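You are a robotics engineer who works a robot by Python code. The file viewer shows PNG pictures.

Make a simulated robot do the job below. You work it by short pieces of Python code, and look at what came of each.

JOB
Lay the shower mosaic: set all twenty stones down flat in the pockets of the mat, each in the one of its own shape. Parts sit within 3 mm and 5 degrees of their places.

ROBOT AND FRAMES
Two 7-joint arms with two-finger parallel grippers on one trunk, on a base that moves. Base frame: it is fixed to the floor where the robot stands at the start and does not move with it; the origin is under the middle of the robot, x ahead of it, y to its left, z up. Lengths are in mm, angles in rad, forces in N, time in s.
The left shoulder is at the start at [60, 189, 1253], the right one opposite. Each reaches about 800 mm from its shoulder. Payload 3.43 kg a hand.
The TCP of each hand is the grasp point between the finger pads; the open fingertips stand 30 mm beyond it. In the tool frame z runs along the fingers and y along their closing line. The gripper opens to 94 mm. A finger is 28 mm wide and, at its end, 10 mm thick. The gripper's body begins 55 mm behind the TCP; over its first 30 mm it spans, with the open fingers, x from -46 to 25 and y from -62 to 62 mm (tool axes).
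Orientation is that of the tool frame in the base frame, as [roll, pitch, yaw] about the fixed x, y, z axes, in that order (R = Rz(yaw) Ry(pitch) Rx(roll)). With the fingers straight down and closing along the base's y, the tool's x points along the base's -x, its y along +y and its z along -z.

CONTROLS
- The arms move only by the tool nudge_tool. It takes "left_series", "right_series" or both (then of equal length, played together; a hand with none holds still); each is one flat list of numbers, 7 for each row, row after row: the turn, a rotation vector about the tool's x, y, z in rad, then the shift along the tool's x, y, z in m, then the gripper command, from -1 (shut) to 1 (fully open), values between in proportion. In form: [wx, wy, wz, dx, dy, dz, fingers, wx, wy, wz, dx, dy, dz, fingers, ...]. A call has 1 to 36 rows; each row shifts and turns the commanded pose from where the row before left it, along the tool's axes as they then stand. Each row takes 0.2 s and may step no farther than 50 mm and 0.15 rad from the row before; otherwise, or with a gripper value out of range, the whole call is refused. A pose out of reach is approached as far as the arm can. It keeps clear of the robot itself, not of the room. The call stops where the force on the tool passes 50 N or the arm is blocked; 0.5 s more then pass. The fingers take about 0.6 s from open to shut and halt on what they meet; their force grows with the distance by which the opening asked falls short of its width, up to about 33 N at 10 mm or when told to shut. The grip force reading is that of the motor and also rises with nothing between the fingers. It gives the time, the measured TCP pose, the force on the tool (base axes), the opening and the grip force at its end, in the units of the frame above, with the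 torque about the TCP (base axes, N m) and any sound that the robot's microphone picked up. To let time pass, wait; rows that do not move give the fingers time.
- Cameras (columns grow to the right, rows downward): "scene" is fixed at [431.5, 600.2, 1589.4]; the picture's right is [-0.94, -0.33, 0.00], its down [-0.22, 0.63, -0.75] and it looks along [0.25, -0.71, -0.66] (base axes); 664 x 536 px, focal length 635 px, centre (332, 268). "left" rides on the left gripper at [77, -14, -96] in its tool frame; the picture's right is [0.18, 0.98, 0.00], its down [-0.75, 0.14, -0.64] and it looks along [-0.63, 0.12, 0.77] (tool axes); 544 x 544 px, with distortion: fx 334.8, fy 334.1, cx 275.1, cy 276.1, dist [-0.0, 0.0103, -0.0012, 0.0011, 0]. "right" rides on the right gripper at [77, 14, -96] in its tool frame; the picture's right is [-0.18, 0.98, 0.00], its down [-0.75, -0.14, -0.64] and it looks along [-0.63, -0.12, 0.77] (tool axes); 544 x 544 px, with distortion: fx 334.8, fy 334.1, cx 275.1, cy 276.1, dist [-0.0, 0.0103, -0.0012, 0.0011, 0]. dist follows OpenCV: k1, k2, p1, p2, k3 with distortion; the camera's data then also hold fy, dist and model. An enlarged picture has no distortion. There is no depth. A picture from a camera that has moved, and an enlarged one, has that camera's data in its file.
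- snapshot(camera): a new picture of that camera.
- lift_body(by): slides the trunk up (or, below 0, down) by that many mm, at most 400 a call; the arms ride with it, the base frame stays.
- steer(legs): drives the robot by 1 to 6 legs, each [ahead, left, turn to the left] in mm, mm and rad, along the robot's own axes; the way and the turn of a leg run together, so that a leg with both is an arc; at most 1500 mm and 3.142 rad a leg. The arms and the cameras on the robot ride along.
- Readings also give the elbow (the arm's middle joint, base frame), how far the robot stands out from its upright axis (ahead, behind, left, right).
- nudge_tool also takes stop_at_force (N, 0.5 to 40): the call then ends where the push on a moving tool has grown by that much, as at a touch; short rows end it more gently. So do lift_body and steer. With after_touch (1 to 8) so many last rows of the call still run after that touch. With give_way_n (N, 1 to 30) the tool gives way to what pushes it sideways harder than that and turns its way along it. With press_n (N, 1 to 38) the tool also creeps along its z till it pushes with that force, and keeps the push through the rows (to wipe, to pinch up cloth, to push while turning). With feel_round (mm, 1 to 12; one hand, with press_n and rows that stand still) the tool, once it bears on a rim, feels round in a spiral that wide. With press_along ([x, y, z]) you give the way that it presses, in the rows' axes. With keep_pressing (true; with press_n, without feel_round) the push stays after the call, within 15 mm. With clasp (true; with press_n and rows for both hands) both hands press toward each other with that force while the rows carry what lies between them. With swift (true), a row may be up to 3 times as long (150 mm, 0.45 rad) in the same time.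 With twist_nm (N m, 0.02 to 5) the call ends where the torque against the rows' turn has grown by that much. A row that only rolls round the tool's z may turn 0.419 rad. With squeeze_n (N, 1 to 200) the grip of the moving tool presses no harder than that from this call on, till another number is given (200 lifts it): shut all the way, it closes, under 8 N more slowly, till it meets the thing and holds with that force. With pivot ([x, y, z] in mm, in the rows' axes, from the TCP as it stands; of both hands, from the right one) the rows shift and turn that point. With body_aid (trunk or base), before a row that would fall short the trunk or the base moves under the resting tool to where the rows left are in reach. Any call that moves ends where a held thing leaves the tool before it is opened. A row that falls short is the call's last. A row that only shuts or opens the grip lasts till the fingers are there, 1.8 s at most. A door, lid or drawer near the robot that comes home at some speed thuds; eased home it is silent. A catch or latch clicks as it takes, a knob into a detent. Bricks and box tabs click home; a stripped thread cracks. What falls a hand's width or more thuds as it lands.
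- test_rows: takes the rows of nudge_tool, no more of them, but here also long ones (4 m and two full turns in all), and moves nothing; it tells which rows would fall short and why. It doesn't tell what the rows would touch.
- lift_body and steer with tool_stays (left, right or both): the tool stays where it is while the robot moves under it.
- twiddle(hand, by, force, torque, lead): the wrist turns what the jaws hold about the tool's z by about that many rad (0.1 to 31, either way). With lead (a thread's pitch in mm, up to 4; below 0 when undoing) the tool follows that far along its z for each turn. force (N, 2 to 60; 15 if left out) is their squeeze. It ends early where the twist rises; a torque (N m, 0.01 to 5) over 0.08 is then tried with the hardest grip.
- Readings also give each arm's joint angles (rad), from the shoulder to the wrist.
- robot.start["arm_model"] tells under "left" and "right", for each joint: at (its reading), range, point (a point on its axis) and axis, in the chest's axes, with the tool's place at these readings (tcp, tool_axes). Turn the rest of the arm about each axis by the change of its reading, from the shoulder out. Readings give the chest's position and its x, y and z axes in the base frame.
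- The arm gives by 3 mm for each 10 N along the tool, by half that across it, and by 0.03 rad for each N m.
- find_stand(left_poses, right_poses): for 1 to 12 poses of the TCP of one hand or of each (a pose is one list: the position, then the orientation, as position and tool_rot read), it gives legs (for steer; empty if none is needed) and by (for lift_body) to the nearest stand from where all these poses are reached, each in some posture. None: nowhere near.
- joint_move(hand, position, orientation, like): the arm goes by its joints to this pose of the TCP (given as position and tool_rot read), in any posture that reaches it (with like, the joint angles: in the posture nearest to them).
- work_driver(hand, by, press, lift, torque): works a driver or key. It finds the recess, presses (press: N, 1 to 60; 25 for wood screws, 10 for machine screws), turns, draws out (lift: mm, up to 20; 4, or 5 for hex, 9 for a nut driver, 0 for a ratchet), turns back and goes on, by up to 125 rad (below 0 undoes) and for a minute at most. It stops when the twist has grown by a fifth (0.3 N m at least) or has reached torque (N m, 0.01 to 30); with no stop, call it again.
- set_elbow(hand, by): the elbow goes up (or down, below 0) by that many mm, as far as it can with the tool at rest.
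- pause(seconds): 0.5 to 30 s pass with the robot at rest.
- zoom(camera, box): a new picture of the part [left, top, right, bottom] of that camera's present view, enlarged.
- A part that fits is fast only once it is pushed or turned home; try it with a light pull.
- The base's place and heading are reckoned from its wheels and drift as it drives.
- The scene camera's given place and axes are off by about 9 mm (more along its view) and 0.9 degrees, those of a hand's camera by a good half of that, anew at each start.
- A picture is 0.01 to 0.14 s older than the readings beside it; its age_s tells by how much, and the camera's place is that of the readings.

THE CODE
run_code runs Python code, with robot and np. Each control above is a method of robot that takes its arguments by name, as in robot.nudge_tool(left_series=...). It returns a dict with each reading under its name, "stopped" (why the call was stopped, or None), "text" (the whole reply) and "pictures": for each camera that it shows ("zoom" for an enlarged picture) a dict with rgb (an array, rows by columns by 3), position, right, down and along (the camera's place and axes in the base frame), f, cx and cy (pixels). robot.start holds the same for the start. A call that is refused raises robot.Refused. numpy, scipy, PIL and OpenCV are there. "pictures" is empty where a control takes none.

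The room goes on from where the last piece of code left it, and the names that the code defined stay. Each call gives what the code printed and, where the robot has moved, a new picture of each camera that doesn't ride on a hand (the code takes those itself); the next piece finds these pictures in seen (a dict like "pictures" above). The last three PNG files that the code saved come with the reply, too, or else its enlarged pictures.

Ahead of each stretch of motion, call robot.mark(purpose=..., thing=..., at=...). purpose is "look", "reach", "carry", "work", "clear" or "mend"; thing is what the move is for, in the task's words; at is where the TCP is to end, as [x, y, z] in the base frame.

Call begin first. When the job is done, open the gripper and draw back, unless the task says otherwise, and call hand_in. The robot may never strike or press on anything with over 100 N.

Request:
begin()

```text
The code runs in /workdir/runs/start0.
time_s: 0.0
left_position: [412.9, 30.9, 1108.5]
left_tool_rot: [-3.14, -0.001, -3.14]
left_contact_force: [-0.3, -0.7, 0.2]
left_wrist_torque: [0.0, 0.0, 0.03]
left_gripper_width: 94.2
left_finger_force: 0.2
left_joint angles: [-0.421, 0.375, 0.312, 1.763, 0.0, 0.691, 0.421]
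left_elbow: [230.5, 115.1, 1500.3]
right_position: [345.1, -226.2, 1056.5]
right_tool_rot: [3.141, -0.002, -3.139]
right_contact_force: [0.3, 0.9, -0.8]
right_wrist_torque: [-0.01, 0.01, -0.02]
right_gripper_width: 93.9
right_finger_force: 0.0
right_joint angles: [0.133, 0.304, 0.346, 2.182, 0.0, 0.311, -0.133]
right_elbow: [230.6, -207.9, 1510.1]
trunk travel left (down, up): [-825.0, 165.0]
robot x, y, heading: [2.2, -1.2, 0.004]
stands out: [466.0, 230.0, 275.0, 289.0]
chest position: [1.1, -0.1, 1251.8]
chest axes: [[1.0, 0.0, -0.0014], [0.0, 1.0, 0.0006], [0.0014, -0.0006, 1.0]]
at 0 s; pictures: scene
```

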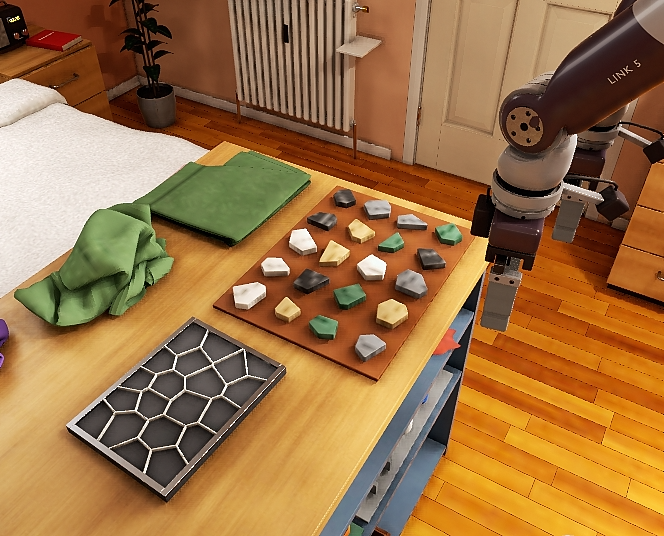

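```python
import json
from PIL import Image
st=robot.start
print({k:v for k,v in st.items() if k not in('pictures','text')})
print(st['pictures'].keys())
for k,p in st['pictures'].items():
    print(k,{a:b for a,b in p.items() if a!='rgb'})
def save(p,name): Image.fromarray(p['rgb']).save(name)
L=robot.snapshot(camera='left')['pictures']['left']
R=robot.snapshot(camera='right')['pictures']['right']
print({a:b for a,b in L.items() if a!='rgb'})
print({a:b for a,b in R.items() if a!='rgb'})
save(L,'l.png');save(R,'r.png')
```

```text
{'stopped': None, 'time_s': 0.0, 'left_position': [412.9, 30.9, 1108.5], 'left_tool_rot': [-3.14, -0.001, -3.14], 'left_contact_force': [-0.3, -0.7, 0.2], 'left_wrist_torque': [0.0, 0.0, 0.03], 'left_gripper_width': 94.2, 'left_finger_force': 0.2, 'left_joint angles': [-0.421, 0.375, 0.312, 1.763, 0.0, 0.691, 0.421], 'left_elbow': [230.5, 115.1, 1500.3], 'right_position': [345.1, -226.2, 1056.5], 'right_tool_rot': [3.141, -0.002, -3.139], 'right_contact_force': [0.3, 0.9, -0.8], 'right_wrist_torque': [-0.01, 0.01, -0.02], 'right_gripper_width': 93.9, 'right_finger_force': 0.0, 'right_joint angles': [0.133, 0.304, 0.346, 2.182, 0.0, 0.311, -0.133], 'right_elbow': [230.6, -207.9, 1510.1], 'trunk travel left (down, up)': [-825.0, 165.0], 'robot x, y, heading': [2.2, -1.2, 0.004], 'stands out': [466.0, 230.0, 275.0, 289.0], 'chest position': [1.1, -0.1, 1251.8], 'chest axes': [[1.0, 0.0, -0.0014], [0.0, 1.0, 0.0006], [0.0014, -0.0006, 1.0]], 'arm_model': {'left': {'at': [-0.42097, 0.37455, 0.31259, 1.76348, -0.00035, 0.69063, 0.42115], 'range': [[-2.25147, 2.25147], [-0.31416, 2.70526], [-0.45379, 1.65806], [0.03491, 2.56563], [-2.86234, 2.86234], [-2.00713, 0.95993], [-3.00197, 3.00197]], 'point': [[58.4, 189.5, -99.6], [58.2, 189.5, 0.4], [111.0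, 165.9, 148.2], [227.3, 113.9, 249.1], [302.1, 80.4, 204.7], [409.3, 32.4, 63.1], [409.4, 32.4, -6.9]], 'axis': [[-0.0014, 0.0006, 1.0], [0.4086, 0.9127, 0.0001], [0.4086, 0.9127, 0.0001], [0.4086, 0.9127, 0.0001], [-0.5828, 0.2608, 0.7696], [0.4088, 0.9126, 0.0003], [-0.0019, 0.0006, 1.0]], 'slides': [False, False, False, False, False, False, False], 'tcp': [409.7, 32.3, -141.9], 'tool_axes': [[-1.0, 0.0, -0.0019], [0.0, 1.0, -0.0006], [0.0019, -0.0006, -1.0]]}, 'right': {'at': [0.13247, 0.30404, 0.34488, 2.18184, 0.00017, 0.31032, -0.13282], 'range': [[-2.25147, 2.25147], [-0.31416, 2.70526], [-0.45379, 1.65806], [0.03491, 2.56563], [-2.86234, 2.86234], [-2.00713, 0.95993], [-3.00197, 3.00197]], 'point': [[58.4, -188.2, -99.4], [58.2, -188.1, 0.6], [105.1, -194.3, 152.1], [227.5, -210.6, 257.8], [286.5, -218.5, 186.1], [342.5, -226.0, 11.1], [342.7, -226.0, -58.9]], 'axis': [[0.0014, -0.0006, -1.0], [0.1321, 0.9912, -0.0004], [0.1321, 0.9912, -0.0004], [0.1321, 0.9912, -0.0004], [0.3045, -0.0409, -0.9516], [0.1323, 0.9912, -0.0003], [0.0018, -0.0006, -1.0]], 'slides': [False, False, False, False, False, False, False], 'tcp': [342.9, -226.1, -193.9], 'tool_axes': [[-1.0, -0.0001, -0.0018], [-0.0001, 1.0, -0.0006], [0.0018, -0.0006, -1.0]]}}}
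dict_keys(['scene', 'right', 'left'])
scene {'position': array([ 431.5,  600.2, 1589.4]), 'right': array([-0.9434, -0.3315,  0.    ]), 'down': array([-0.22  ,  0.626 , -0.7481]), 'along': array([ 0.248 , -0.7058, -0.6636]), 'f': 634.6, 'cx': 332.0, 'cy': 268.0, 'age_s': 0.11}
right {'position': array([ 267.2, -213.7, 1152.6]), 'right': array([ 1.847e-01,  9.828e-01, -2.000e-04]), 'down': array([ 0.7543, -0.1416,  0.641 ]), 'along': array([ 0.63  , -0.1186, -0.7675]), 'f': 334.8, 'cx': 275.1, 'cy': 276.1, 'fy': 334.1, 'dist': array([-0.    ,  0.0103, -0.0012,  0.0011,  0.    ]), 'model': 'radial', 'age_s': 0.132}
left {'position': array([ 335.7,   16.6, 1206.7]), 'right': array([-0.1855,  0.9826,  0.0015]), 'down': array([0.7536, 0.1412, 0.6421]), 'along': array([ 0.6307,  0.1203, -0.7667]), 'f': 334.8, 'cx': 275.1, 'cy': 276.1, 'fy': 334.1, 'dist': array([-0.    ,  0.0103, -0.0012,  0.0011,  0.    ]), 'model': 'radial', 'age_s': 0.124}
{'position': array([ 335.7,   16.6, 1206.7]), 'right': array([-0.1855,  0.9826,  0.0015]), 'down': array([0.7536, 0.1412, 0.6421]), 'along': array([ 0.6307,  0.1203, -0.7667]), 'f': 334.8, 'cx': 275.1, 'cy': 276.1, 'fy': 334.1, 'dist': array([-0.    ,  0.0103, -0.0012,  0.0011,  0.    ]), 'model': 'radial', 'age_s': 0.124}
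{'position': array([ 267.2, -213.7, 1152.6]), 'right': array([ 1.847e-01,  9.828e-01, -2.000e-04]), 'down': array([ 0.7543, -0.1416,  0.641 ]), 'along': array([ 0.63  , -0.1186, -0.7675]), 'f': 334.8, 'cx': 275.1, 'cy': 276.1, 'fy': 334.1, 'dist': array([-0.    ,  0.0103, -0.0012,  0.0011,  0.    ]), 'model': 'radial', 'age_s': 0.132}
at 0 s; pictures: l.png, r.png
```

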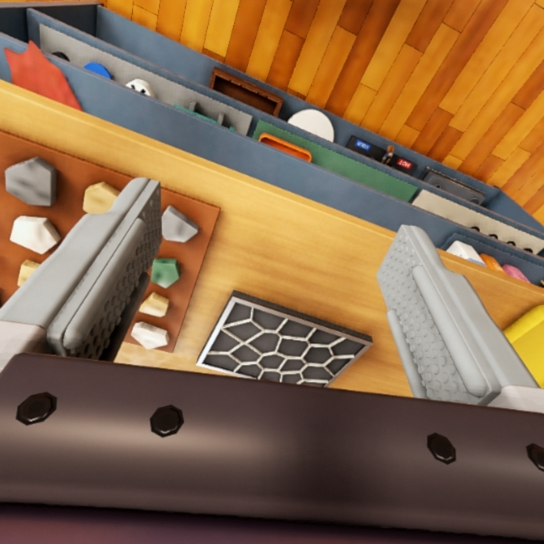

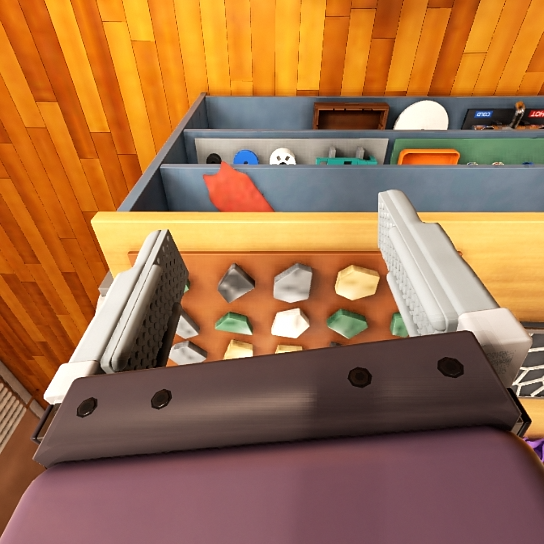

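```python
Zm=robot.zoom(camera='scene',box=[55,290,295,510])['pictures']['zoom']
Zs=robot.zoom(camera='scene',box=[205,170,485,390])['pictures']['zoom']
print({a:b for a,b in Zm.items() if a!='rgb'},Zm['rgb'].shape)
print({a:b for a,b in Zs.items() if a!='rgb'},Zs['rgb'].shape)
save(Zm,'zm.png');save(Zs,'zs.png')
```

```text
{'position': array([ 431.5,  600.2, 1589.4]), 'right': array([-0.9434, -0.3315,  0.    ]), 'down': array([-0.22  ,  0.626 , -0.7481]), 'along': array([ 0.248 , -0.7058, -0.6636]), 'f': 1546.2, 'cx': 714.5, 'cy': -53.6, 'age_s': 0.11} (536, 664, 3)
{'position': array([ 431.5,  600.2, 1589.4]), 'right': array([-0.9434, -0.3315,  0.    ]), 'down': array([-0.22  ,  0.626 , -0.7481]), 'along': array([ 0.248 , -0.7058, -0.6636]), 'f': 1505.0, 'cx': 301.2, 'cy': 239.5, 'age_s': 0.11} (536, 664, 3)
at 0 s; pictures: zm.png, zs.png
```

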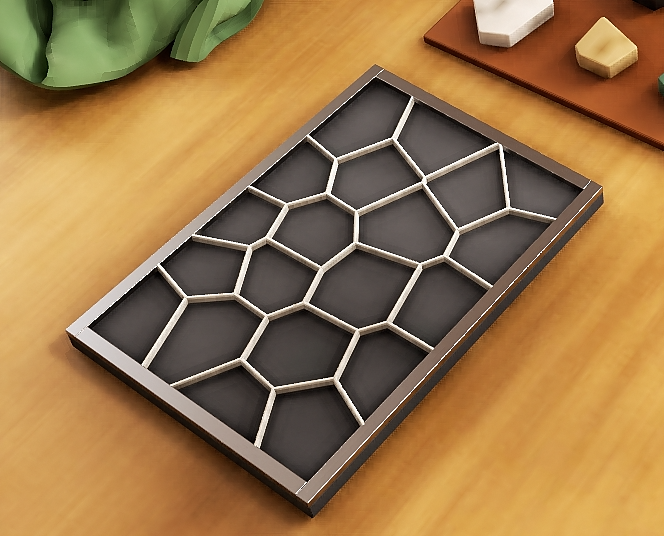

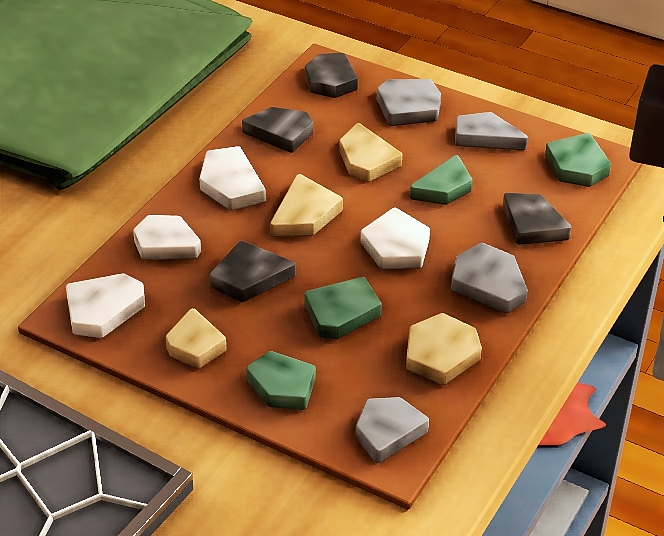

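```python
import cv2, pickle
def camdat(p): return {a:b for a,b in p.items() if a!='rgb'}
def Rcam(p):
    M=np.array([p['right'],p['down'],p['along']],float)
    U,S,Vt=np.linalg.svd(M); return U@Vt
def proj(p,X):
    X=np.asarray(X,float); c=(X-p['position'])@Rcam(p).T
    x=c[...,0]/c[...,2]; y=c[...,1]/c[...,2]
    if p.get('dist') is not None and 'dist' in p:
        k1,k2,p1,p2,k3=p['dist']; r2=x*x+y*y; s=1+k1*r2+k2*r2*r2+k3*r2**3
        x,y=x*s+2*p1*x*y+p2*(r2+2*x*x), y*s+p1*(r2+2*y*y)+2*p2*x*y
    return np.stack([p['f']*x+p['cx'],p.get('fy',p['f'])*y+p['cy']],-1)
def ray(p,uv):
    uv=np.asarray(uv,float)
    x=(uv[...,0]-p['cx'])/p['f']; y=(uv[...,1]-p['cy'])/p.get('fy',p['f'])
    if 'dist' in p and p['dist'] is not None:
        k1,k2,p1,p2,k3=p['dist']; x0,y0=x.copy(),y.copy()
        for i in range(10):
            r2=x*x+y*y; s=1+k1*r2+k2*r2*r2+k3*r2**3
            x,y=(x0-(2*p1*x*y+p2*(r2+2*x*x)))/s,(y0-(p1*(r2+2*y*y)+2*p2*x*y))/s
    d=np.stack([x,y,np.ones_like(x)],-1)@Rcam(p)
    return d/np.linalg.norm(d,axis=-1,keepdims=True)
def onz(p,uv,z):
    d=ray(p,uv); t=(z-p['position'][2])/d[...,2]
    return p['position']+d*t[...,None]
def tri(obs):
    A=np.zeros((3,3));b=np.zeros(3)
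    for p,uv in obs:
        d=ray(p,np.array(uv,float)); M=np.eye(3)-np.outer(d,d); A+=M;b+=M@p['position']
    X=np.linalg.solve(A,b)
    return X,[np.linalg.norm(np.cross(X-p['position'],ray(p,np.array(uv,float)))) for p,uv in obs]
Lz=robot.zoom(camera='left',box=[180,250,390,420])['pictures']['zoom']
Lz2=robot.zoom(camera='left',box=[0,130,240,370])['pictures']['zoom']
Rz=robot.zoom(camera='right',box=[160,220,420,400])['pictures']['zoom']
for p in (Lz,Lz2,Rz): print(camdat(p),p['rgb'].shape)
save(Lz,'a.png');save(Lz2,'b.png');save(Rz,'c.png')
```

```text
{'position': array([ 335.7,   16.6, 1206.7]), 'right': array([-0.1855,  0.9826,  0.0015]), 'down': array([0.7536, 0.1412, 0.6421]), 'along': array([ 0.6307,  0.1203, -0.7667]), 'f': 867.4, 'cx': 246.6, 'cy': 118.6, 'age_s': 0.124} (544, 544, 3)
{'position': array([ 335.7,   16.6, 1206.7]), 'right': array([-0.1855,  0.9826,  0.0015]), 'down': array([0.7536, 0.1412, 0.6421]), 'along': array([ 0.6307,  0.1203, -0.7667]), 'f': 757.5, 'cx': 622.1, 'cy': 330.6, 'age_s': 0.124} (544, 544, 3)
{'position': array([ 267.2, -213.7, 1152.6]), 'right': array([ 1.847e-01,  9.828e-01, -2.000e-04]), 'down': array([ 0.7543, -0.1416,  0.641 ]), 'along': array([ 0.63  , -0.1186, -0.7675]), 'f': 700.5, 'cx': 241.2, 'cy': 200.5, 'age_s': 0.132} (544, 544, 3)
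at 0 s; pictures: a.png, b.png, c.png
```

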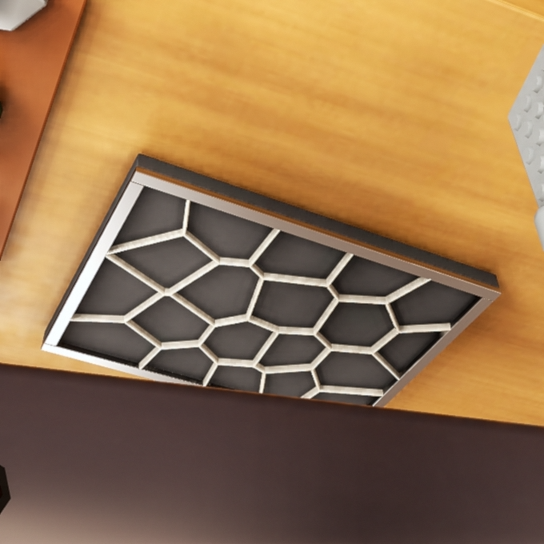

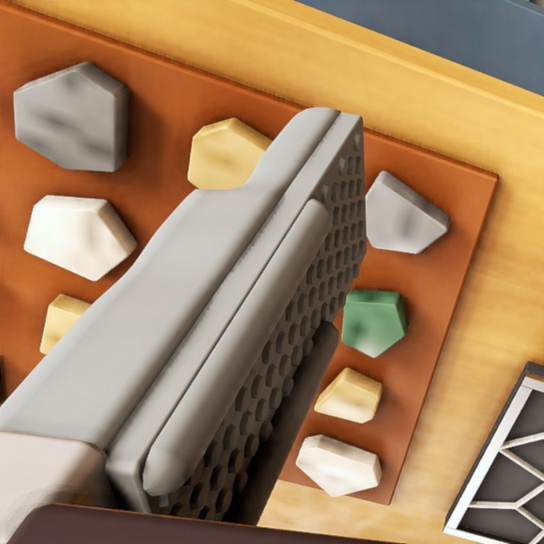

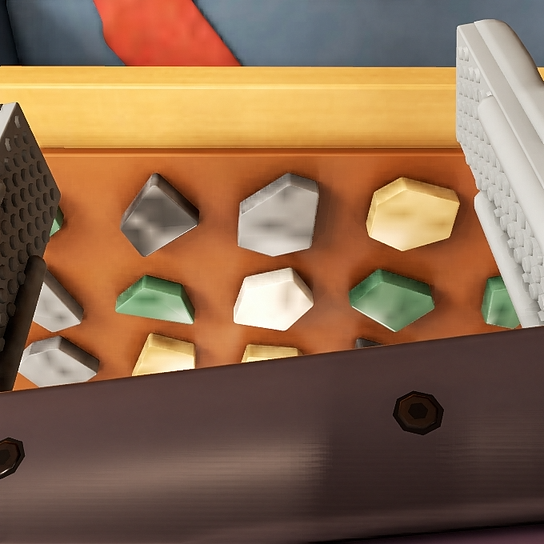

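```python
for a,b in [((376,66),(42,349)),((603,187),(135,169)),((308,503),(501,293)),((500,146),(107,253)),((425,182),(167,292)),((510,209),(186,232)),((274,391),(398,329))]:
    print(tri([(Zm,a),(Lz,b)]))
print('tray')
for a,b in [((409,503),(497,176)),((19,329),(390,503))]:
    print(tri([(Zs,a),(Lz2,b)]))
tiles=[]
def tilebox(x0,y0,nx,ny,w=110,h=89,ov=10):
    out=[]
    for j in range(ny):
        for i in range(nx):
            x=x0+i*(w-ov);y=y0+j*(h-ov)
            out.append(robot.zoom(camera='scene',box=[x,y,x+w,y+h])['pictures']['zoom'])
    return out
Tm=tilebox(55,300,3,3); Ts=tilebox(205,170,3,3)
print(camdat(Tm[0]),Tm[0]['rgb'].shape)
save(Tm[4],'a.png');save(Tm[1],'b.png');save(Ts[4],'c.png')
```

```text
(array([902.9124725 , -29.76813021, 816.6455712 ]), [np.float64(3.1746123290769366), np.float64(3.174612329077087)])
(array([712.40126169,  17.874719  , 812.72551682]), [np.float64(0.34419974389177077), np.float64(0.34419974389173297)])
(array([772.53947021, 278.30635231, 824.94405687]), [np.float64(0.5728969957777562), np.float64(0.5728969957775885)])
(array([790.30341491,   8.13051697, 814.40753433]), [np.float64(1.7321659978188957), np.float64(1.7321659978187807)])
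(array([822.06871276,  53.07965254, 815.8999513 ]), [np.float64(1.6860281534519166), np.float64(1.6860281534519468)])
(array([759.6338225 ,  56.75241583, 816.39816876]), [np.float64(0.2185591826588925), np.float64(0.21855918265865149)])
(array([828.53830561, 222.64134989, 820.93787515]), [np.float64(0.4247643652821844), np.float64(0.4247643652823272)])
tray
(array([570.96777385, -17.10583924, 795.45427317]), [np.float64(2.7251536776277736), np.float64(2.725153677627889)])
(array([892.46245625, -78.34397548, 801.15464259]), [np.float64(2.968794828344821), np.float64(2.968794828344868)])
Traceback (most recent call last):
  File "code4", line 14, in <module>
    Tm=tilebox(55,300,3,3); Ts=tilebox(205,170,3,3)
  File "code4", line 12, in tilebox
    out.append(robot.zoom(camera='scene',box=[x,y,x+w,y+h])['pictures']['zoom'])
               ~~~~~~~~~~^^^^^^^^^^^^^^^^^^^^^^^^^^^^^^^^^^
Refused: 547 is not a number from 0 to 536
at 0 s; pictures: 012_zoom.png, 013_zoom.png, 014_zoom.png
```

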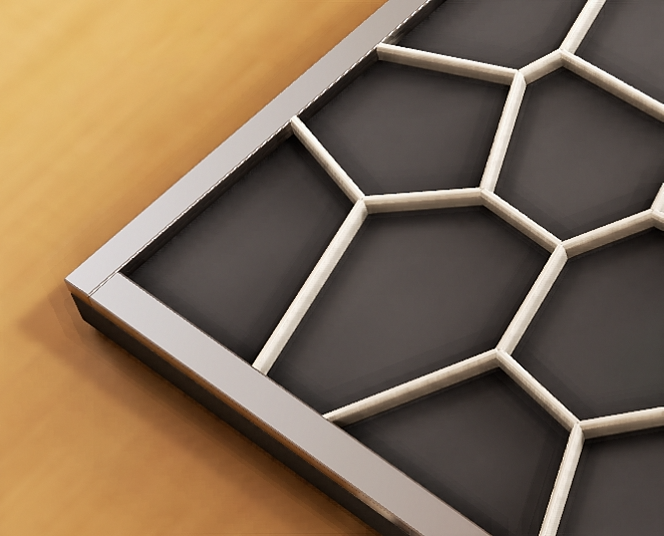

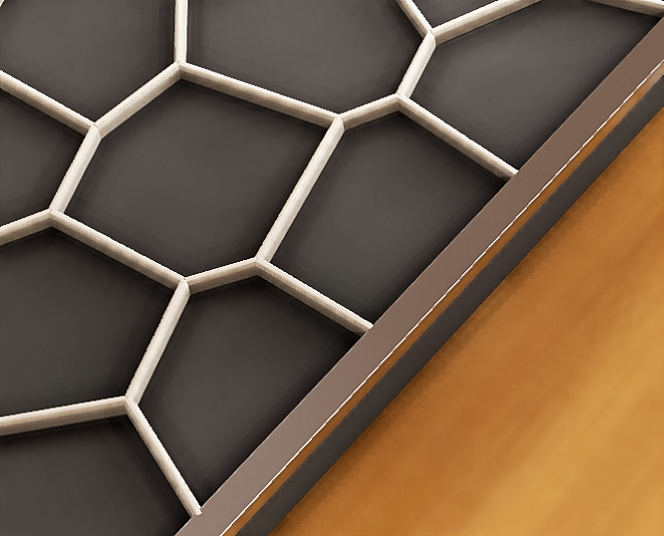

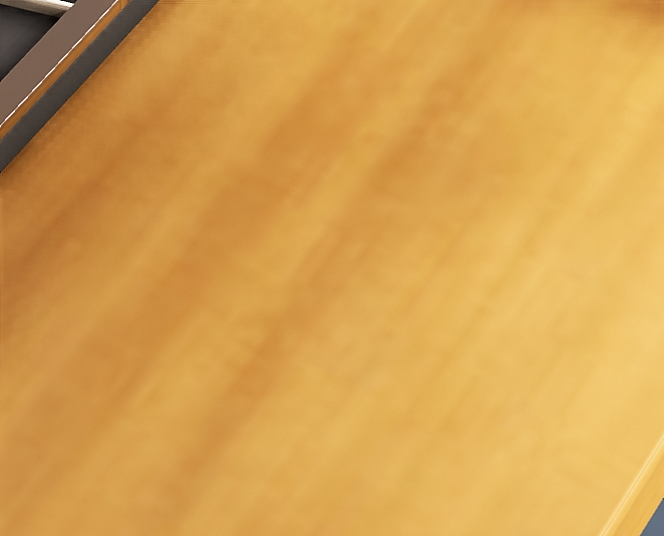

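```python
Tm=tilebox(55,275,3,3); Ts=tilebox(205,170,3,3)
def ortho(pics,x0,x1,y0,y1,z,s=3.0):
    # picture up = +x, left = +y
    W=int((y1-y0)*s);H=int((x1-x0)*s)
    uu,vv=np.meshgrid(np.arange(W),np.arange(H))
    X=np.stack([x1-vv/s,y1-uu/s,np.full(uu.shape,float(z))],-1)
    acc=np.zeros((H,W,3));ws=np.zeros((H,W))
    for p in pics:
        uv=proj(p,X).astype(np.float32);h,w=p['rgb'].shape[:2]
        im=cv2.remap(p['rgb'],uv[...,0],uv[...,1],cv2.INTER_LINEAR)
        wt=np.clip(np.minimum(np.minimum(uv[...,0]-1,w-2-uv[...,0]),np.minimum(uv[...,1]-1,h-2-uv[...,1])),0,40)
        acc+=im*wt[...,None];ws+=wt
    return (acc/np.maximum(ws,1e-6)[...,None]).astype(np.uint8)
Om=ortho(Tm,690,990,-50,310,817,3)
Os=ortho(Ts,540,920,-480,0,812,2.5)
Image.fromarray(Om).save('a.png');Image.fromarray(Os).save('b.png')
pickle.dump(dict(Tm=Tm,Ts=Ts,L=L,R=R,Lz=Lz,Lz2=Lz2,Rz=Rz),open('p0.pkl','wb'))
```

```text
at 0 s; pictures: a.png, b.png
```

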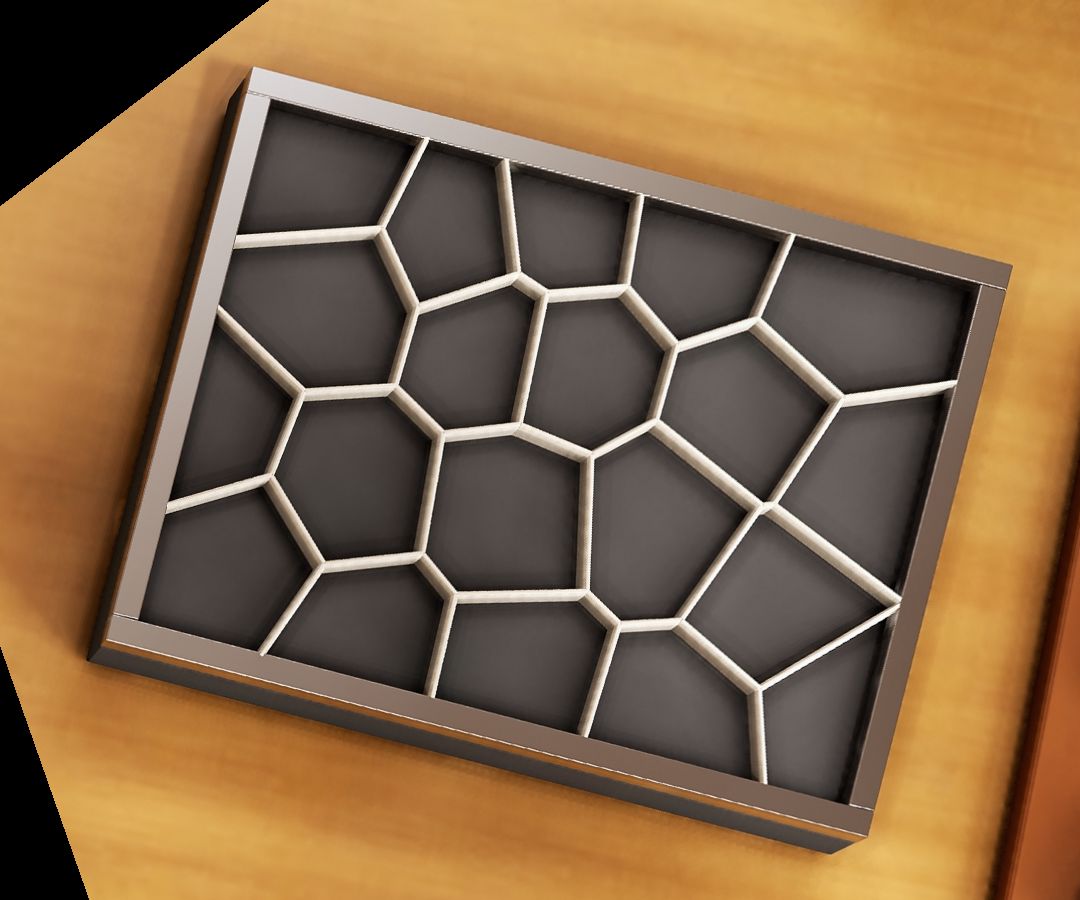

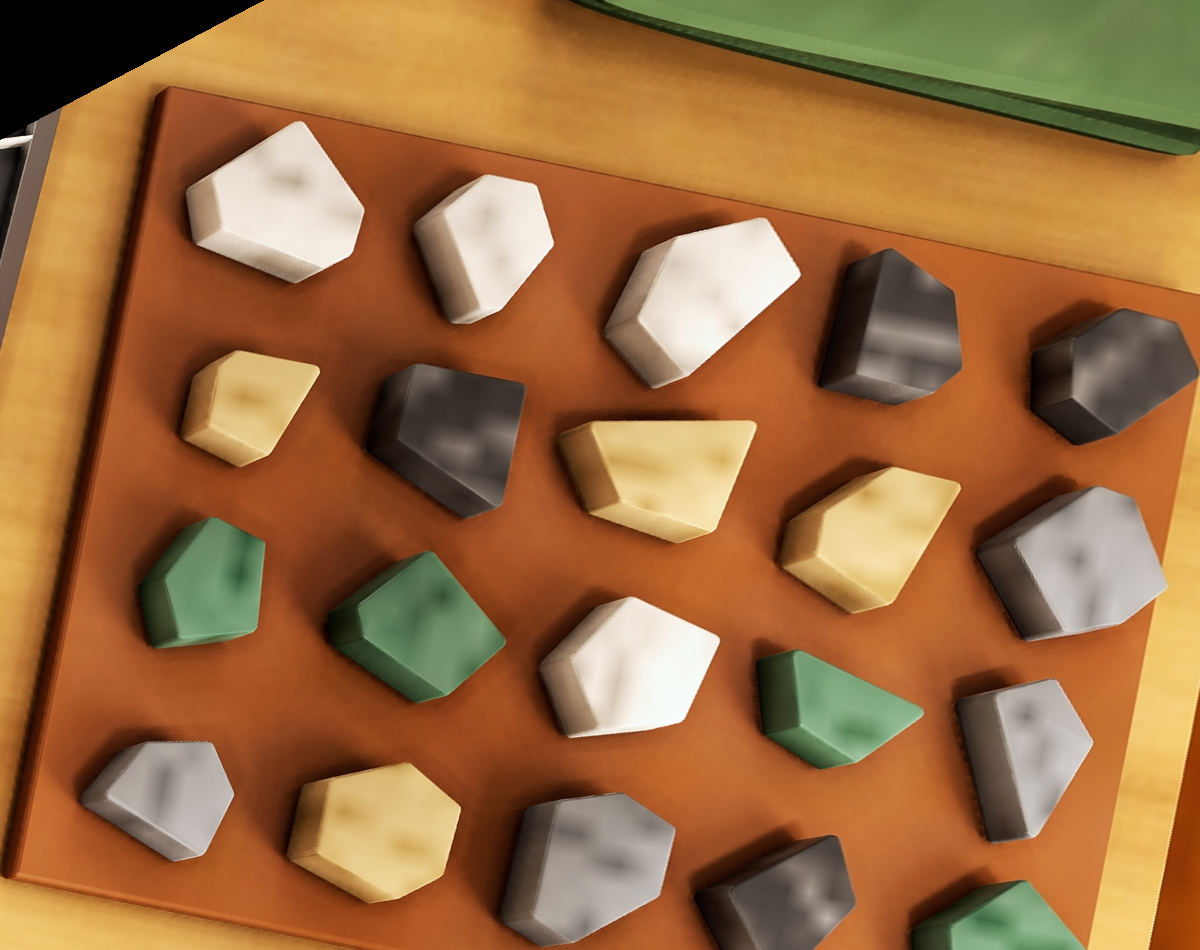

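```python
import time
S0=robot.snapshot(camera='scene')['pictures']['scene']
print('edge',onz(S0,np.array([[486,258],[400,400],[320,533.]]),795))
print('edge R',onz(R,np.array([[92,220],[300,222],[540,226.]]),795), onz(R,np.array([[95,211],[300,212],[540,215.]]),770))
print('floor',onz(R,np.array([[205,94],[540,97.]]),0), onz(S0,np.array([[405,533],[440,470.]]),0))
print([onz(S0,np.array([570,533.]),z) for z in (0,200,300,600)])
pts=[(935,215),(890,5),(790,240),(735,35),(770,-445),(545,-390),(600,-65),(840,-110)]
for hand in('right_poses','left_poses'):
    try:
        r=robot.find_stand(**{hand:[[x,y,z,np.pi,0,np.pi] for (x,y),z in zip(pts,[880]*8)]})
        print(hand,r['text'])
    except Exception as e: print(e)
Zb=robot.zoom(camera='scene',box=[400,330,664,536])['pictures']['zoom']
```

```text
edge [[ 458.95377003 -370.12325836  795.        ]
 [ 529.59138891    7.57918334  795.        ]
 [ 573.11051078  243.59841712  795.        ]]
edge R [[ 431.78986334 -472.28518409  795.        ]
 [ 481.31432914 -222.9935564   795.        ]
 [ 542.11919033   65.8739026   795.        ]] [[ 431.89532756 -479.58105301  770.        ]
 [ 481.66557425 -221.61806413  770.        ]
 [ 543.68490863   80.25663901  770.        ]]
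floor [[ 454.48338741 -469.16179498    0.        ]
 [ 657.93358409  540.66685587    0.        ]] [[ 509.03495647 -185.58878834    0.        ]
 [ 462.20061661 -392.09079376    0.        ]]
[array([ 109.55212738, -325.96825454,    0.        ]), array([ 150.06400263, -209.42512449,  200.        ]), array([ 170.31994026, -151.15355946,  300.        ]), array([231.08775313,  23.66113562, 600.        ])]
right_poses legs: None
by: None
left_poses legs: None
by: None
at 0 s; pictures: scene, 036_zoom.png
```

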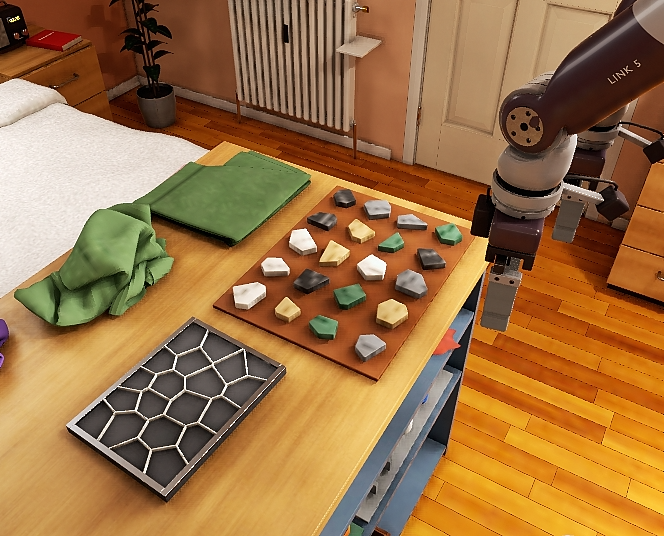

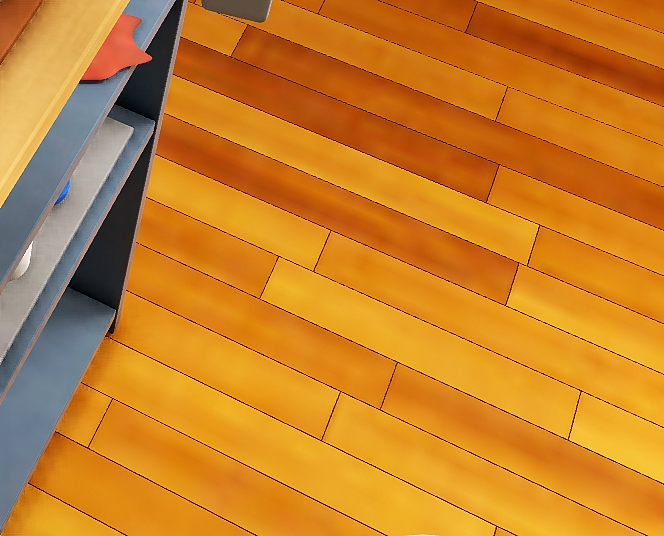

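```python
def fs(hand,pts,z=860,yaw=np.pi):
    try:
        r=robot.find_stand(**{hand+'_poses':[[x,y,z,np.pi,0,yaw] for (x,y) in pts]})
        return r['text'].replace('\n',' ')
    except Exception as e: return str(e)
for sub in [[(935,215)],[(890,5)],[(935,215),(890,5)],[(935,215),(890,5),(840,-110)],[(935,215),(770,-445)],[(890,5),(770,-445)],[(935,215),(600,-65)],[(770,-445),(545,-390),(600,-65),(840,-110)],[(1100,100)],[(1000,100)]]:
    for h in('left','right'):
        print(sub,h,fs(h,sub))
```

```text
[(935, 215)] left legs: [[300.0, 150.0, 0.0], [0.0, 0.0, -1.571]] by: -100.0
[(935, 215)] right legs: [[300.0, 300.0, 0.0], [0.0, 0.0, 1.047]] by: -100.0
[(890, 5)] left legs: [[225.0, 75.0, 0.0], [0.0, 0.0, -1.047]] by: -200.0
[(890, 5)] right legs: [[225.0, 0.0, 0.0], [0.0, 0.0, 1.047]] by: -200.0
[(935, 215), (890, 5)] left legs: [[300.0, 150.0, 0.0], [0.0, 0.0, -1.571]] by: -100.0
[(935, 215), (890, 5)] right legs: [[300.0, 300.0, 0.0], [0.0, 0.0, 1.047]] by: -100.0
[(935, 215), (890, 5), (840, -110)] left legs: [[300.0, 150.0, 0.0], [0.0, 0.0, -1.571]] by: -100.0
[(935, 215), (890, 5), (840, -110)] right legs: [[300.0, 300.0, 0.0], [0.0, 0.0, 1.047]] by: -200.0
[(935, 215), (770, -445)] left legs: None by: None
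[(935, 215), (770, -445)] right legs: None by: None
[(890, 5), (770, -445)] left legs: [[225.0, -75.0, 0.0], [0.0, 0.0, -1.571]] by: -200.0
[(890, 5), (770, -445)] right legs: [[225.0, -75.0, 0.0], [0.0, 0.0, 1.047]] by: -200.0
[(935, 215), (600, -65)] left legs: [[300.0, 150.0, 0.0], [0.0, 0.0, -1.571]] by: -100.0
[(935, 215), (600, -65)] right legs: [[225.0, 225.0, 0.0], [0.0, 0.0, 1.047]] by: -200.0
[(770, -445), (545, -390), (600, -65), (840, -110)] left legs: [[225.0, -150.0, 0.0], [0.0, 0.0, -1.571]] by: 0.0
[(770, -445), (545, -390), (600, -65), (840, -110)] right legs: [[225.0, -75.0, 0.0], [0.0, 0.0, 1.047]] by: -100.0
[(1100, 100)] left legs: None by: None
[(1100, 100)] right legs: None by: None
[(1000, 100)] left legs: [[300.0, 150.0, 0.0], [0.0, 0.0, -1.571]] by: -200.0
[(1000, 100)] right legs: [[300.0, 300.0, 0.0], [0.0, 0.0, 1.047]] by: -200.0
at 0 s; pictures: scene
```

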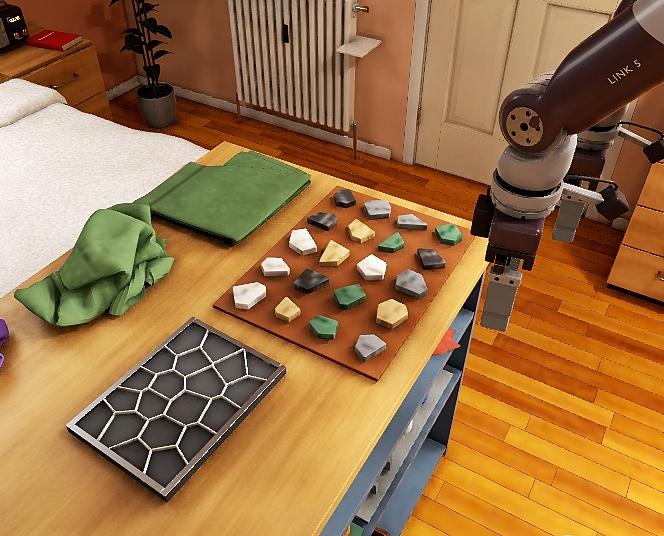

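```python
Os=ortho(Ts,480,900,-500,-10,812,4)
print(Os.shape)
def grid(im,ox=0,oy=0,step=100):
    im=im.copy()
    for u in range(-ox%step,im.shape[1],step):
        for v in range(-oy%step,im.shape[0],step):
            cv2.drawMarker(im,(u,v),(0,255,255),cv2.MARKER_CROSS,7,1)
        cv2.putText(im,str(u+ox),(u+2,12),0,0.4,(0,255,255),1)
    for v in range(-oy%step,im.shape[0],step): cv2.putText(im,str(v+oy),(2,v-2),0,0.4,(0,255,255),1)
    return im
G=((Os/255.)**0.8*255).astype(np.uint8)
Image.fromarray(grid(G[0:1000,0:1000])).save('a.png')
Image.fromarray(grid(G[200:1200,960:1960],960,200)).save('b.png')
Image.fromarray(grid(G[900:1680,0:1000],0,900)).save('c.png')
```

```text
(1680, 1960, 3)
at 0 s; pictures: a.png, b.png, c.png
```

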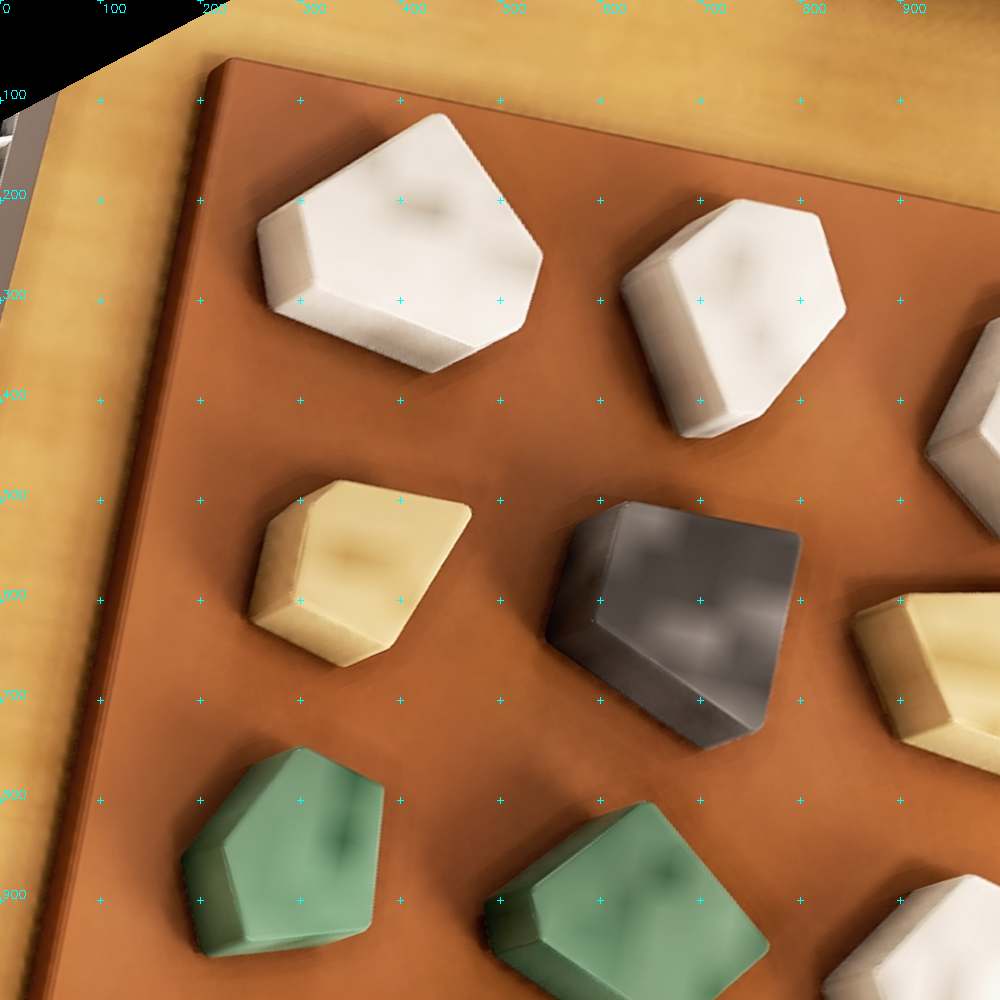

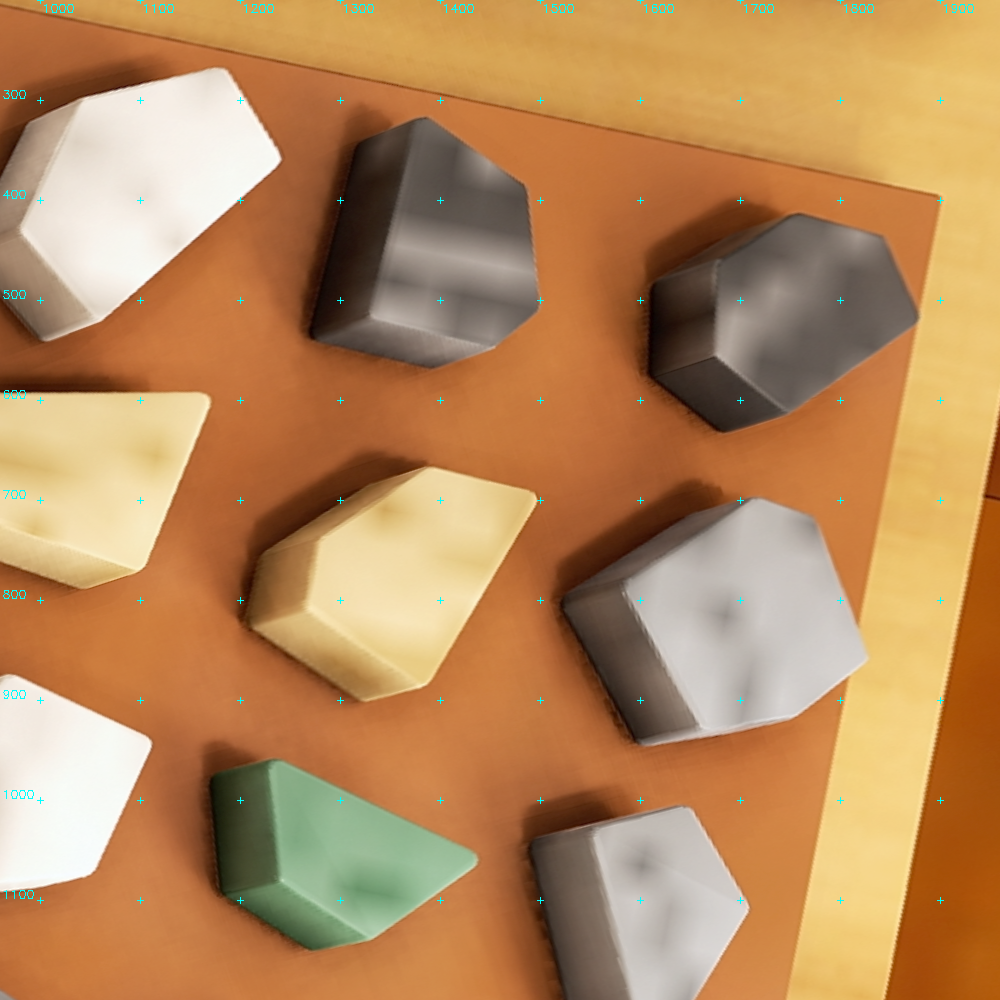

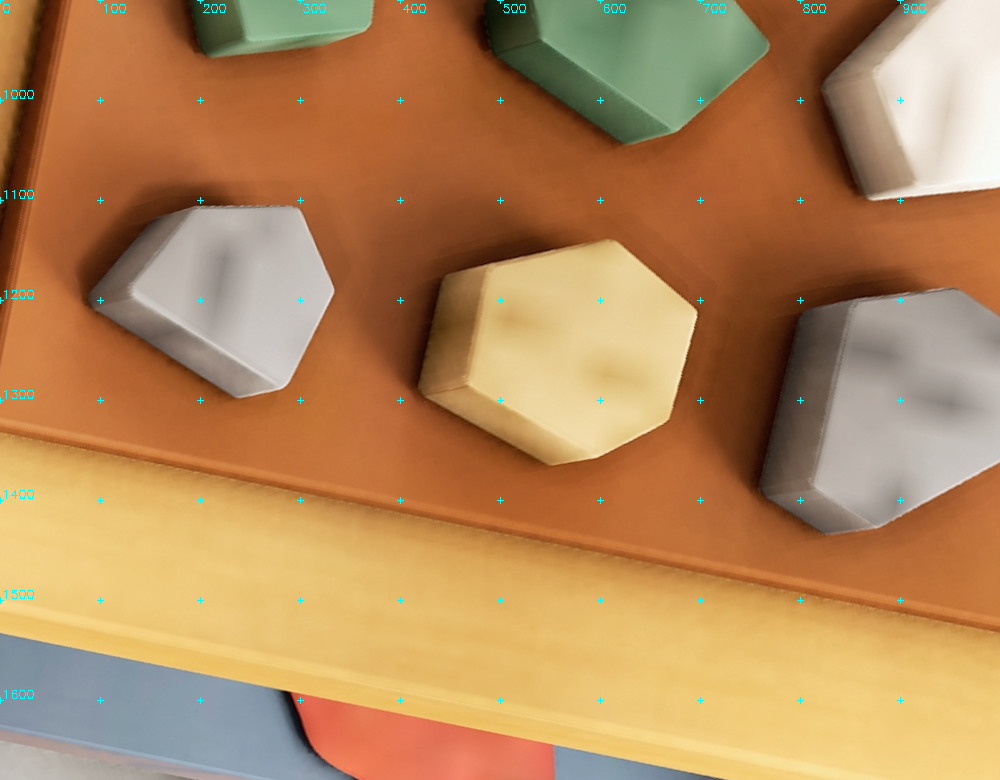

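```python
Image.fromarray(grid(G[900:1680,760:1860],760,900)).save('a.png')
```

```text
at 0 s; pictures: a.png
```

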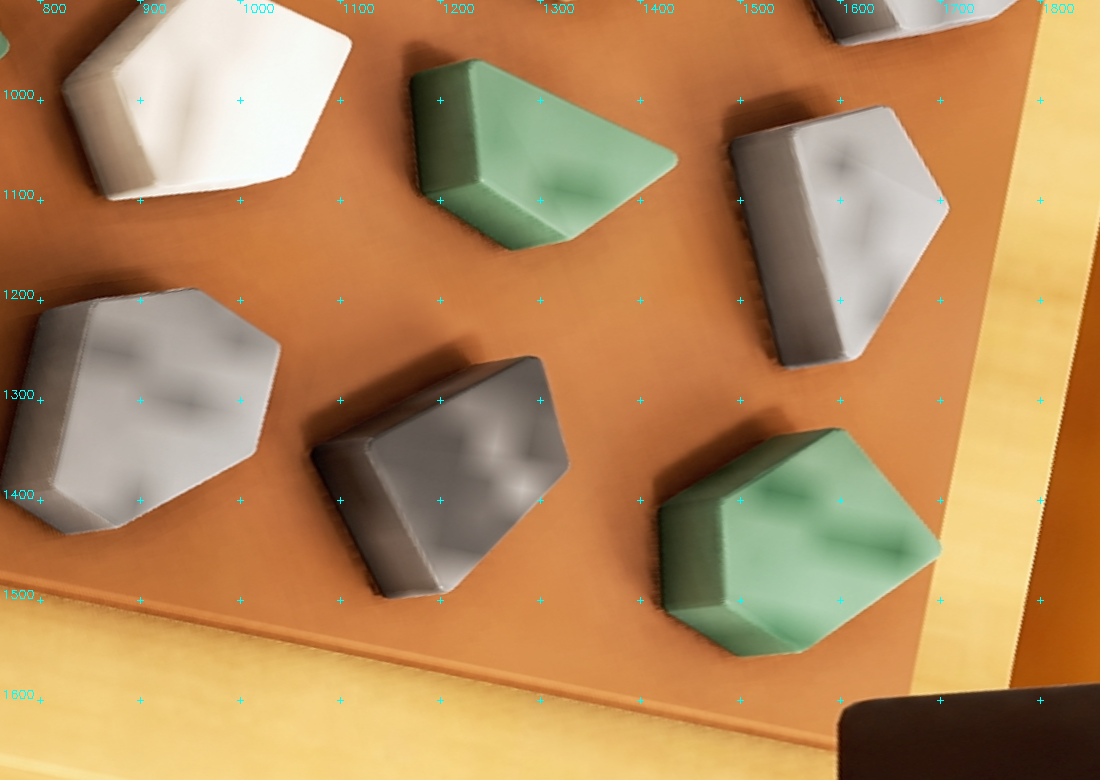

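```python
V=dict(TL=(271,100),TR=(979,285),BR=(850,805),BL=(139,620),a=(427,139),b=(504,160),c=(641,195),d=(793,235),e=(955,384),f=(900,601),g=(765,783),h=(585,736),i=(432,696),j=(263,654),k=(166,509),l=(219,310),m=(234,240),n=(381,231),o=(416,307),p=(518,273),q=(546,294),r=(626,289),s=(676,347),t=(756,320),u=(841,400),v=(770,505),v2=(760,510),w=(657,422),x=(591,457),y=(522,426),z=(441,434),A=(396,387),B=(303,393),C=(270,479),D=(322,567),E=(421,555),F=(454,597),G=(586,593),H=(618,625),I=(681,622),J=(759,689))
PK=['TL a n m','a b p o n','b c r q p','c d t s r','d TR e u t','m n o A B l','o p q y z A','q r s w x y','s t u v v2 w','u e f v','l B C k','B A z E D C','z y x G F E','x w v2 I H G','v2 v f J I','k C D j BL','D E F i j','F G H h i','H I J g h','J f BR g']
PK=[s.split() for s in PK]
VW={k:np.array([990-v[1]/3,310-v[0]/3]) for k,v in V.items()}
def off(l,ox,oy): return [(a+ox,b+oy) for a,b in l]
SP=[[(302,200),(443,111),(545,257),(524,328),(477,349),(317,289)],
[(668,258),(738,199),(818,213),(847,309),(764,415),(728,417)],
[(1040,299),(1184,267),(1242,359),(1060,519),(981,431)],
off([(425,116),(526,185),(540,308),(495,348),(369,317),(412,122)],960,200),
off([(795,212),(883,235),(919,317),(787,412),(716,357),(718,259)],960,200),
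[(336,480),(474,508),(390,648),(294,597),(311,500)],
[(626,501),(802,534),(764,728),(752,733),(595,621),(615,515)],
[(903,594),(1171,592),(1102,772),(952,722)],
off([(428,466),(539,492),(429,686),(305,607),(320,528)],960,200),
off([(757,497),(815,516),(868,659),(795,717),(702,728),(627,583)],960,200),
[(300,746),(385,787),(371,928),(247,941),(222,846)],
[(648,799),(771,946),(677,1032),(541,938),(533,888)],
[(968,874),(1113,943),(1053,1076),(917,1088),(872,972)],
off([(273,758),(480,859),(371,939),(279,881)],960,200),
[(1553,1126),(1650,1105),(1710,1208),(1612,1368)],
[(193,1107),(299,1106),(335,1191),(286,1288),(130,1193)],
[(492,1165),(612,1138),(698,1211),(670,1320),(596,1358),(468,1286)],
[(852,1200),(955,1188),(1041,1245),(1014,1353),(878,1428),(810,1383)],
[(1129,1340),(1299,1252),(1330,1365),(1204,1497)],
[(1482,1398),(1599,1326),(1704,1448),(1561,1553),(1483,1503)]]
SN='white white white black black yellow black yellow yellow gray green green white green gray gray yellow gray black green'.split()
def area(P): return 0.5*np.sum(P[:,0]*np.roll(P[:,1],-1)-P[:,1]*np.roll(P[:,0],-1))
def ccw(P): P=np.array(P,float); return P if area(P)>0 else P[::-1].copy()
def cen(P):
    Q=np.roll(P,-1,0);c=P[:,0]*Q[:,1]-P[:,1]*Q[:,0]; return ((P+Q)*c[:,None]).sum(0)/(3*c.sum())
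SW=[ccw([(900-v/4,-10-u/4) for u,v in P]) for P in SP]
PW=[ccw([VW[k] for k in P]) for P in PK]
def rot2(a): return np.array([[np.cos(a),-np.sin(a)],[np.sin(a),np.cos(a)]])
def edges(P):
    E=np.roll(P,-1,0)-P;l=np.linalg.norm(E,axis=1);N=np.stack([E[:,1],-E[:,0]],1)/l[:,None]
    return N,(N*P).sum(1),l
def fitpoly(S,P):
    N,D,l=edges(P);k=l>6;N,D,l=N[k],D[k],l[k];c=cen(S);best=[]
    A=np.c_[N,np.ones(len(N))]
    th=np.linspace(-np.pi,np.pi,721)[:-1]
    Pc=cen(P);dirs=np.stack([np.cos(np.linspace(0,2*np.pi,48,endpoint=False)),np.sin(np.linspace(0,2*np.pi,48,endpoint=False))],1)
    Pi=inset(P,3.0); hp=(Pi@dirs.T).max(0);A=np.c_[dirs,np.ones(48)];Ap=np.linalg.pinv(A)
    for t in th:
        hs=(((S-c)@rot2(t).T)@dirs.T).max(0);x=Ap@(hp-hs);r=hp-hs-A@x
        best.append((np.sqrt(np.mean(r**2)+0.3*x[2]**2),t,x))
    return min(best,key=lambda b:b[0])
def clip(P,n,d):
    out=[]
    for a,b in zip(P,np.roll(P,-1,0)):
        fa,fb=a@n-d,b@n-d
        if fa<=0: out.append(a)
        if fa*fb<0: out.append(a+(b-a)*fa/(fa-fb))
    return np.array(out)
def inset(P,g):
    N,D,l=edges(P);g=np.broadcast_to(g,len(N));c=P.mean(0);Q=c+np.array([[-200,-200],[200,-200],[200,200],[-200,200.]])
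    for n,d,gg in zip(N,D,g): Q=clip(Q,n,d-gg)
    return Q
from scipy.optimize import linear_sum_assignment
F=[[fitpoly(S,P) for P in PW] for S in SW]
Cst=np.array([[f[0] for f in r] for r in F])
ri,ci=linear_sum_assignment(Cst)
for i,j in zip(ri,ci):
    o=np.argsort(Cst[i])
    print(i,SN[i],'->',j,'err %.2f'%Cst[i,j],'next',[(int(k),round(Cst[i,k],2)) for k in o[:3] if k!=j],'rot %.0f'%np.degrees(F[i][j][1]),'gap %.2f'%F[i][j][2][2],cen(SW[i]).round(),cen(PW[j]).round())
print(np.linalg.norm(VW['TL']-VW['TR']),np.linalg.norm(VW['BL']-VW['BR']),np.linalg.norm(VW['TL']-VW['BL']),np.linalg.norm(VW['TR']-VW['BR']))
```

```text
0 white -> 13 err 0.72 next [(11, np.float64(2.36)), (5, np.float64(2.47))] rot -71 gap -1.08 [ 840. -116.] [814.  91.]
1 white -> 6 err 0.76 next [(7, np.float64(1.83)), (18, np.float64(2.32))] rot 149 gap -0.92 [ 825. -200.] [871. 152.]
2 white -> 4 err 0.60 next [(5, np.float64(3.16)), (17, np.float64(3.44))] rot 124 gap -0.99 [ 805. -286.] [883.  21.]
3 black -> 16 err 0.84 next [(0, np.float64(1.74)), (17, np.float64(1.92))] rot 90 gap -1.32 [ 789. -364.] [782. 186.]
4 black -> 7 err 0.41 next [(6, np.float64(1.53)), (8, np.float64(1.78))] rot -136 gap -0.55 [ 774. -452.] [867. 111.]
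5 yellow -> 2 err 0.78 next [(6, np.float64(1.73)), (3, np.float64(2.17))] rot 108 gap -0.71 [ 761. -103.] [913. 120.]
6 black -> 14 err 0.84 next [(13, np.float64(2.35)), (5, np.float64(2.36))] rot 66 gap -1.27 [ 750. -185.] [790.  50.]
7 yellow -> 9 err 0.59 next [(13, np.float64(3.25)), (18, np.float64(3.29))] rot -105 gap -0.98 [ 734. -270.] [830.  20.]
8 yellow -> 18 err 1.04 next [(5, np.float64(2.19)), (9, np.float64(2.66))] rot -74 gap -1.37 [ 709. -354.] [756.  84.]
9 gray -> 12 err 0.44 next [(11, np.float64(1.98)), (8, np.float64(2.34))] rot 150 gap -0.16 [ 696. -438.] [818. 140.]
10 green -> 1 err 0.56 next [(7, np.float64(1.85)), (15, np.float64(1.99))] rot 12 gap -0.96 [687. -87.] [915. 159.]
11 green -> 17 err 0.78 next [(11, np.float64(1.87)), (13, np.float64(2.18))] rot -144 gap -1.32 [ 670. -172.] [771. 134.]
12 white -> 15 err 1.09 next [(8, np.float64(1.89)), (11, np.float64(2.11))] rot -170 gap -1.92 [ 653. -257.] [801. 233.]
13 green -> 10 err 0.55 next [(19, np.float64(2.97)), (18, np.float64(2.99))] rot 101 gap -0.39 [ 636. -339.] [850. 232.]
14 gray -> 19 err 0.63 next [(18, np.float64(2.43)), (10, np.float64(3.12))] rot 153 gap -1.02 [ 597. -417.] [752.  35.]
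15 gray -> 3 err 0.47 next [(7, np.float64(1.79)), (16, np.float64(2.18))] rot -164 gap -0.56 [604. -71.] [900.  76.]
16 yellow -> 11 err 0.60 next [(12, np.float64(1.76)), (13, np.float64(2.18))] rot 109 gap -0.76 [ 589. -156.] [832. 190.]
17 gray -> 5 err 0.83 next [(13, np.float64(2.32)), (11, np.float64(2.57))] rot -74 gap -1.28 [ 575. -240.] [887. 203.]
18 black -> 0 err 0.68 next [(16, np.float64(2.5)), (17, np.float64(2.73))] rot -42 gap -0.99 [ 559. -319.] [932. 202.]
19 green -> 8 err 0.73 next [(15, np.float64(1.75)), (11, np.float64(1.81))] rot -76 gap -0.88 [ 540. -404.] [854.  62.]
243.92371302884388 244.89135913252997 178.83077040723282 178.58735801966617
at 0 s; pictures: none, as the robot has not moved
```

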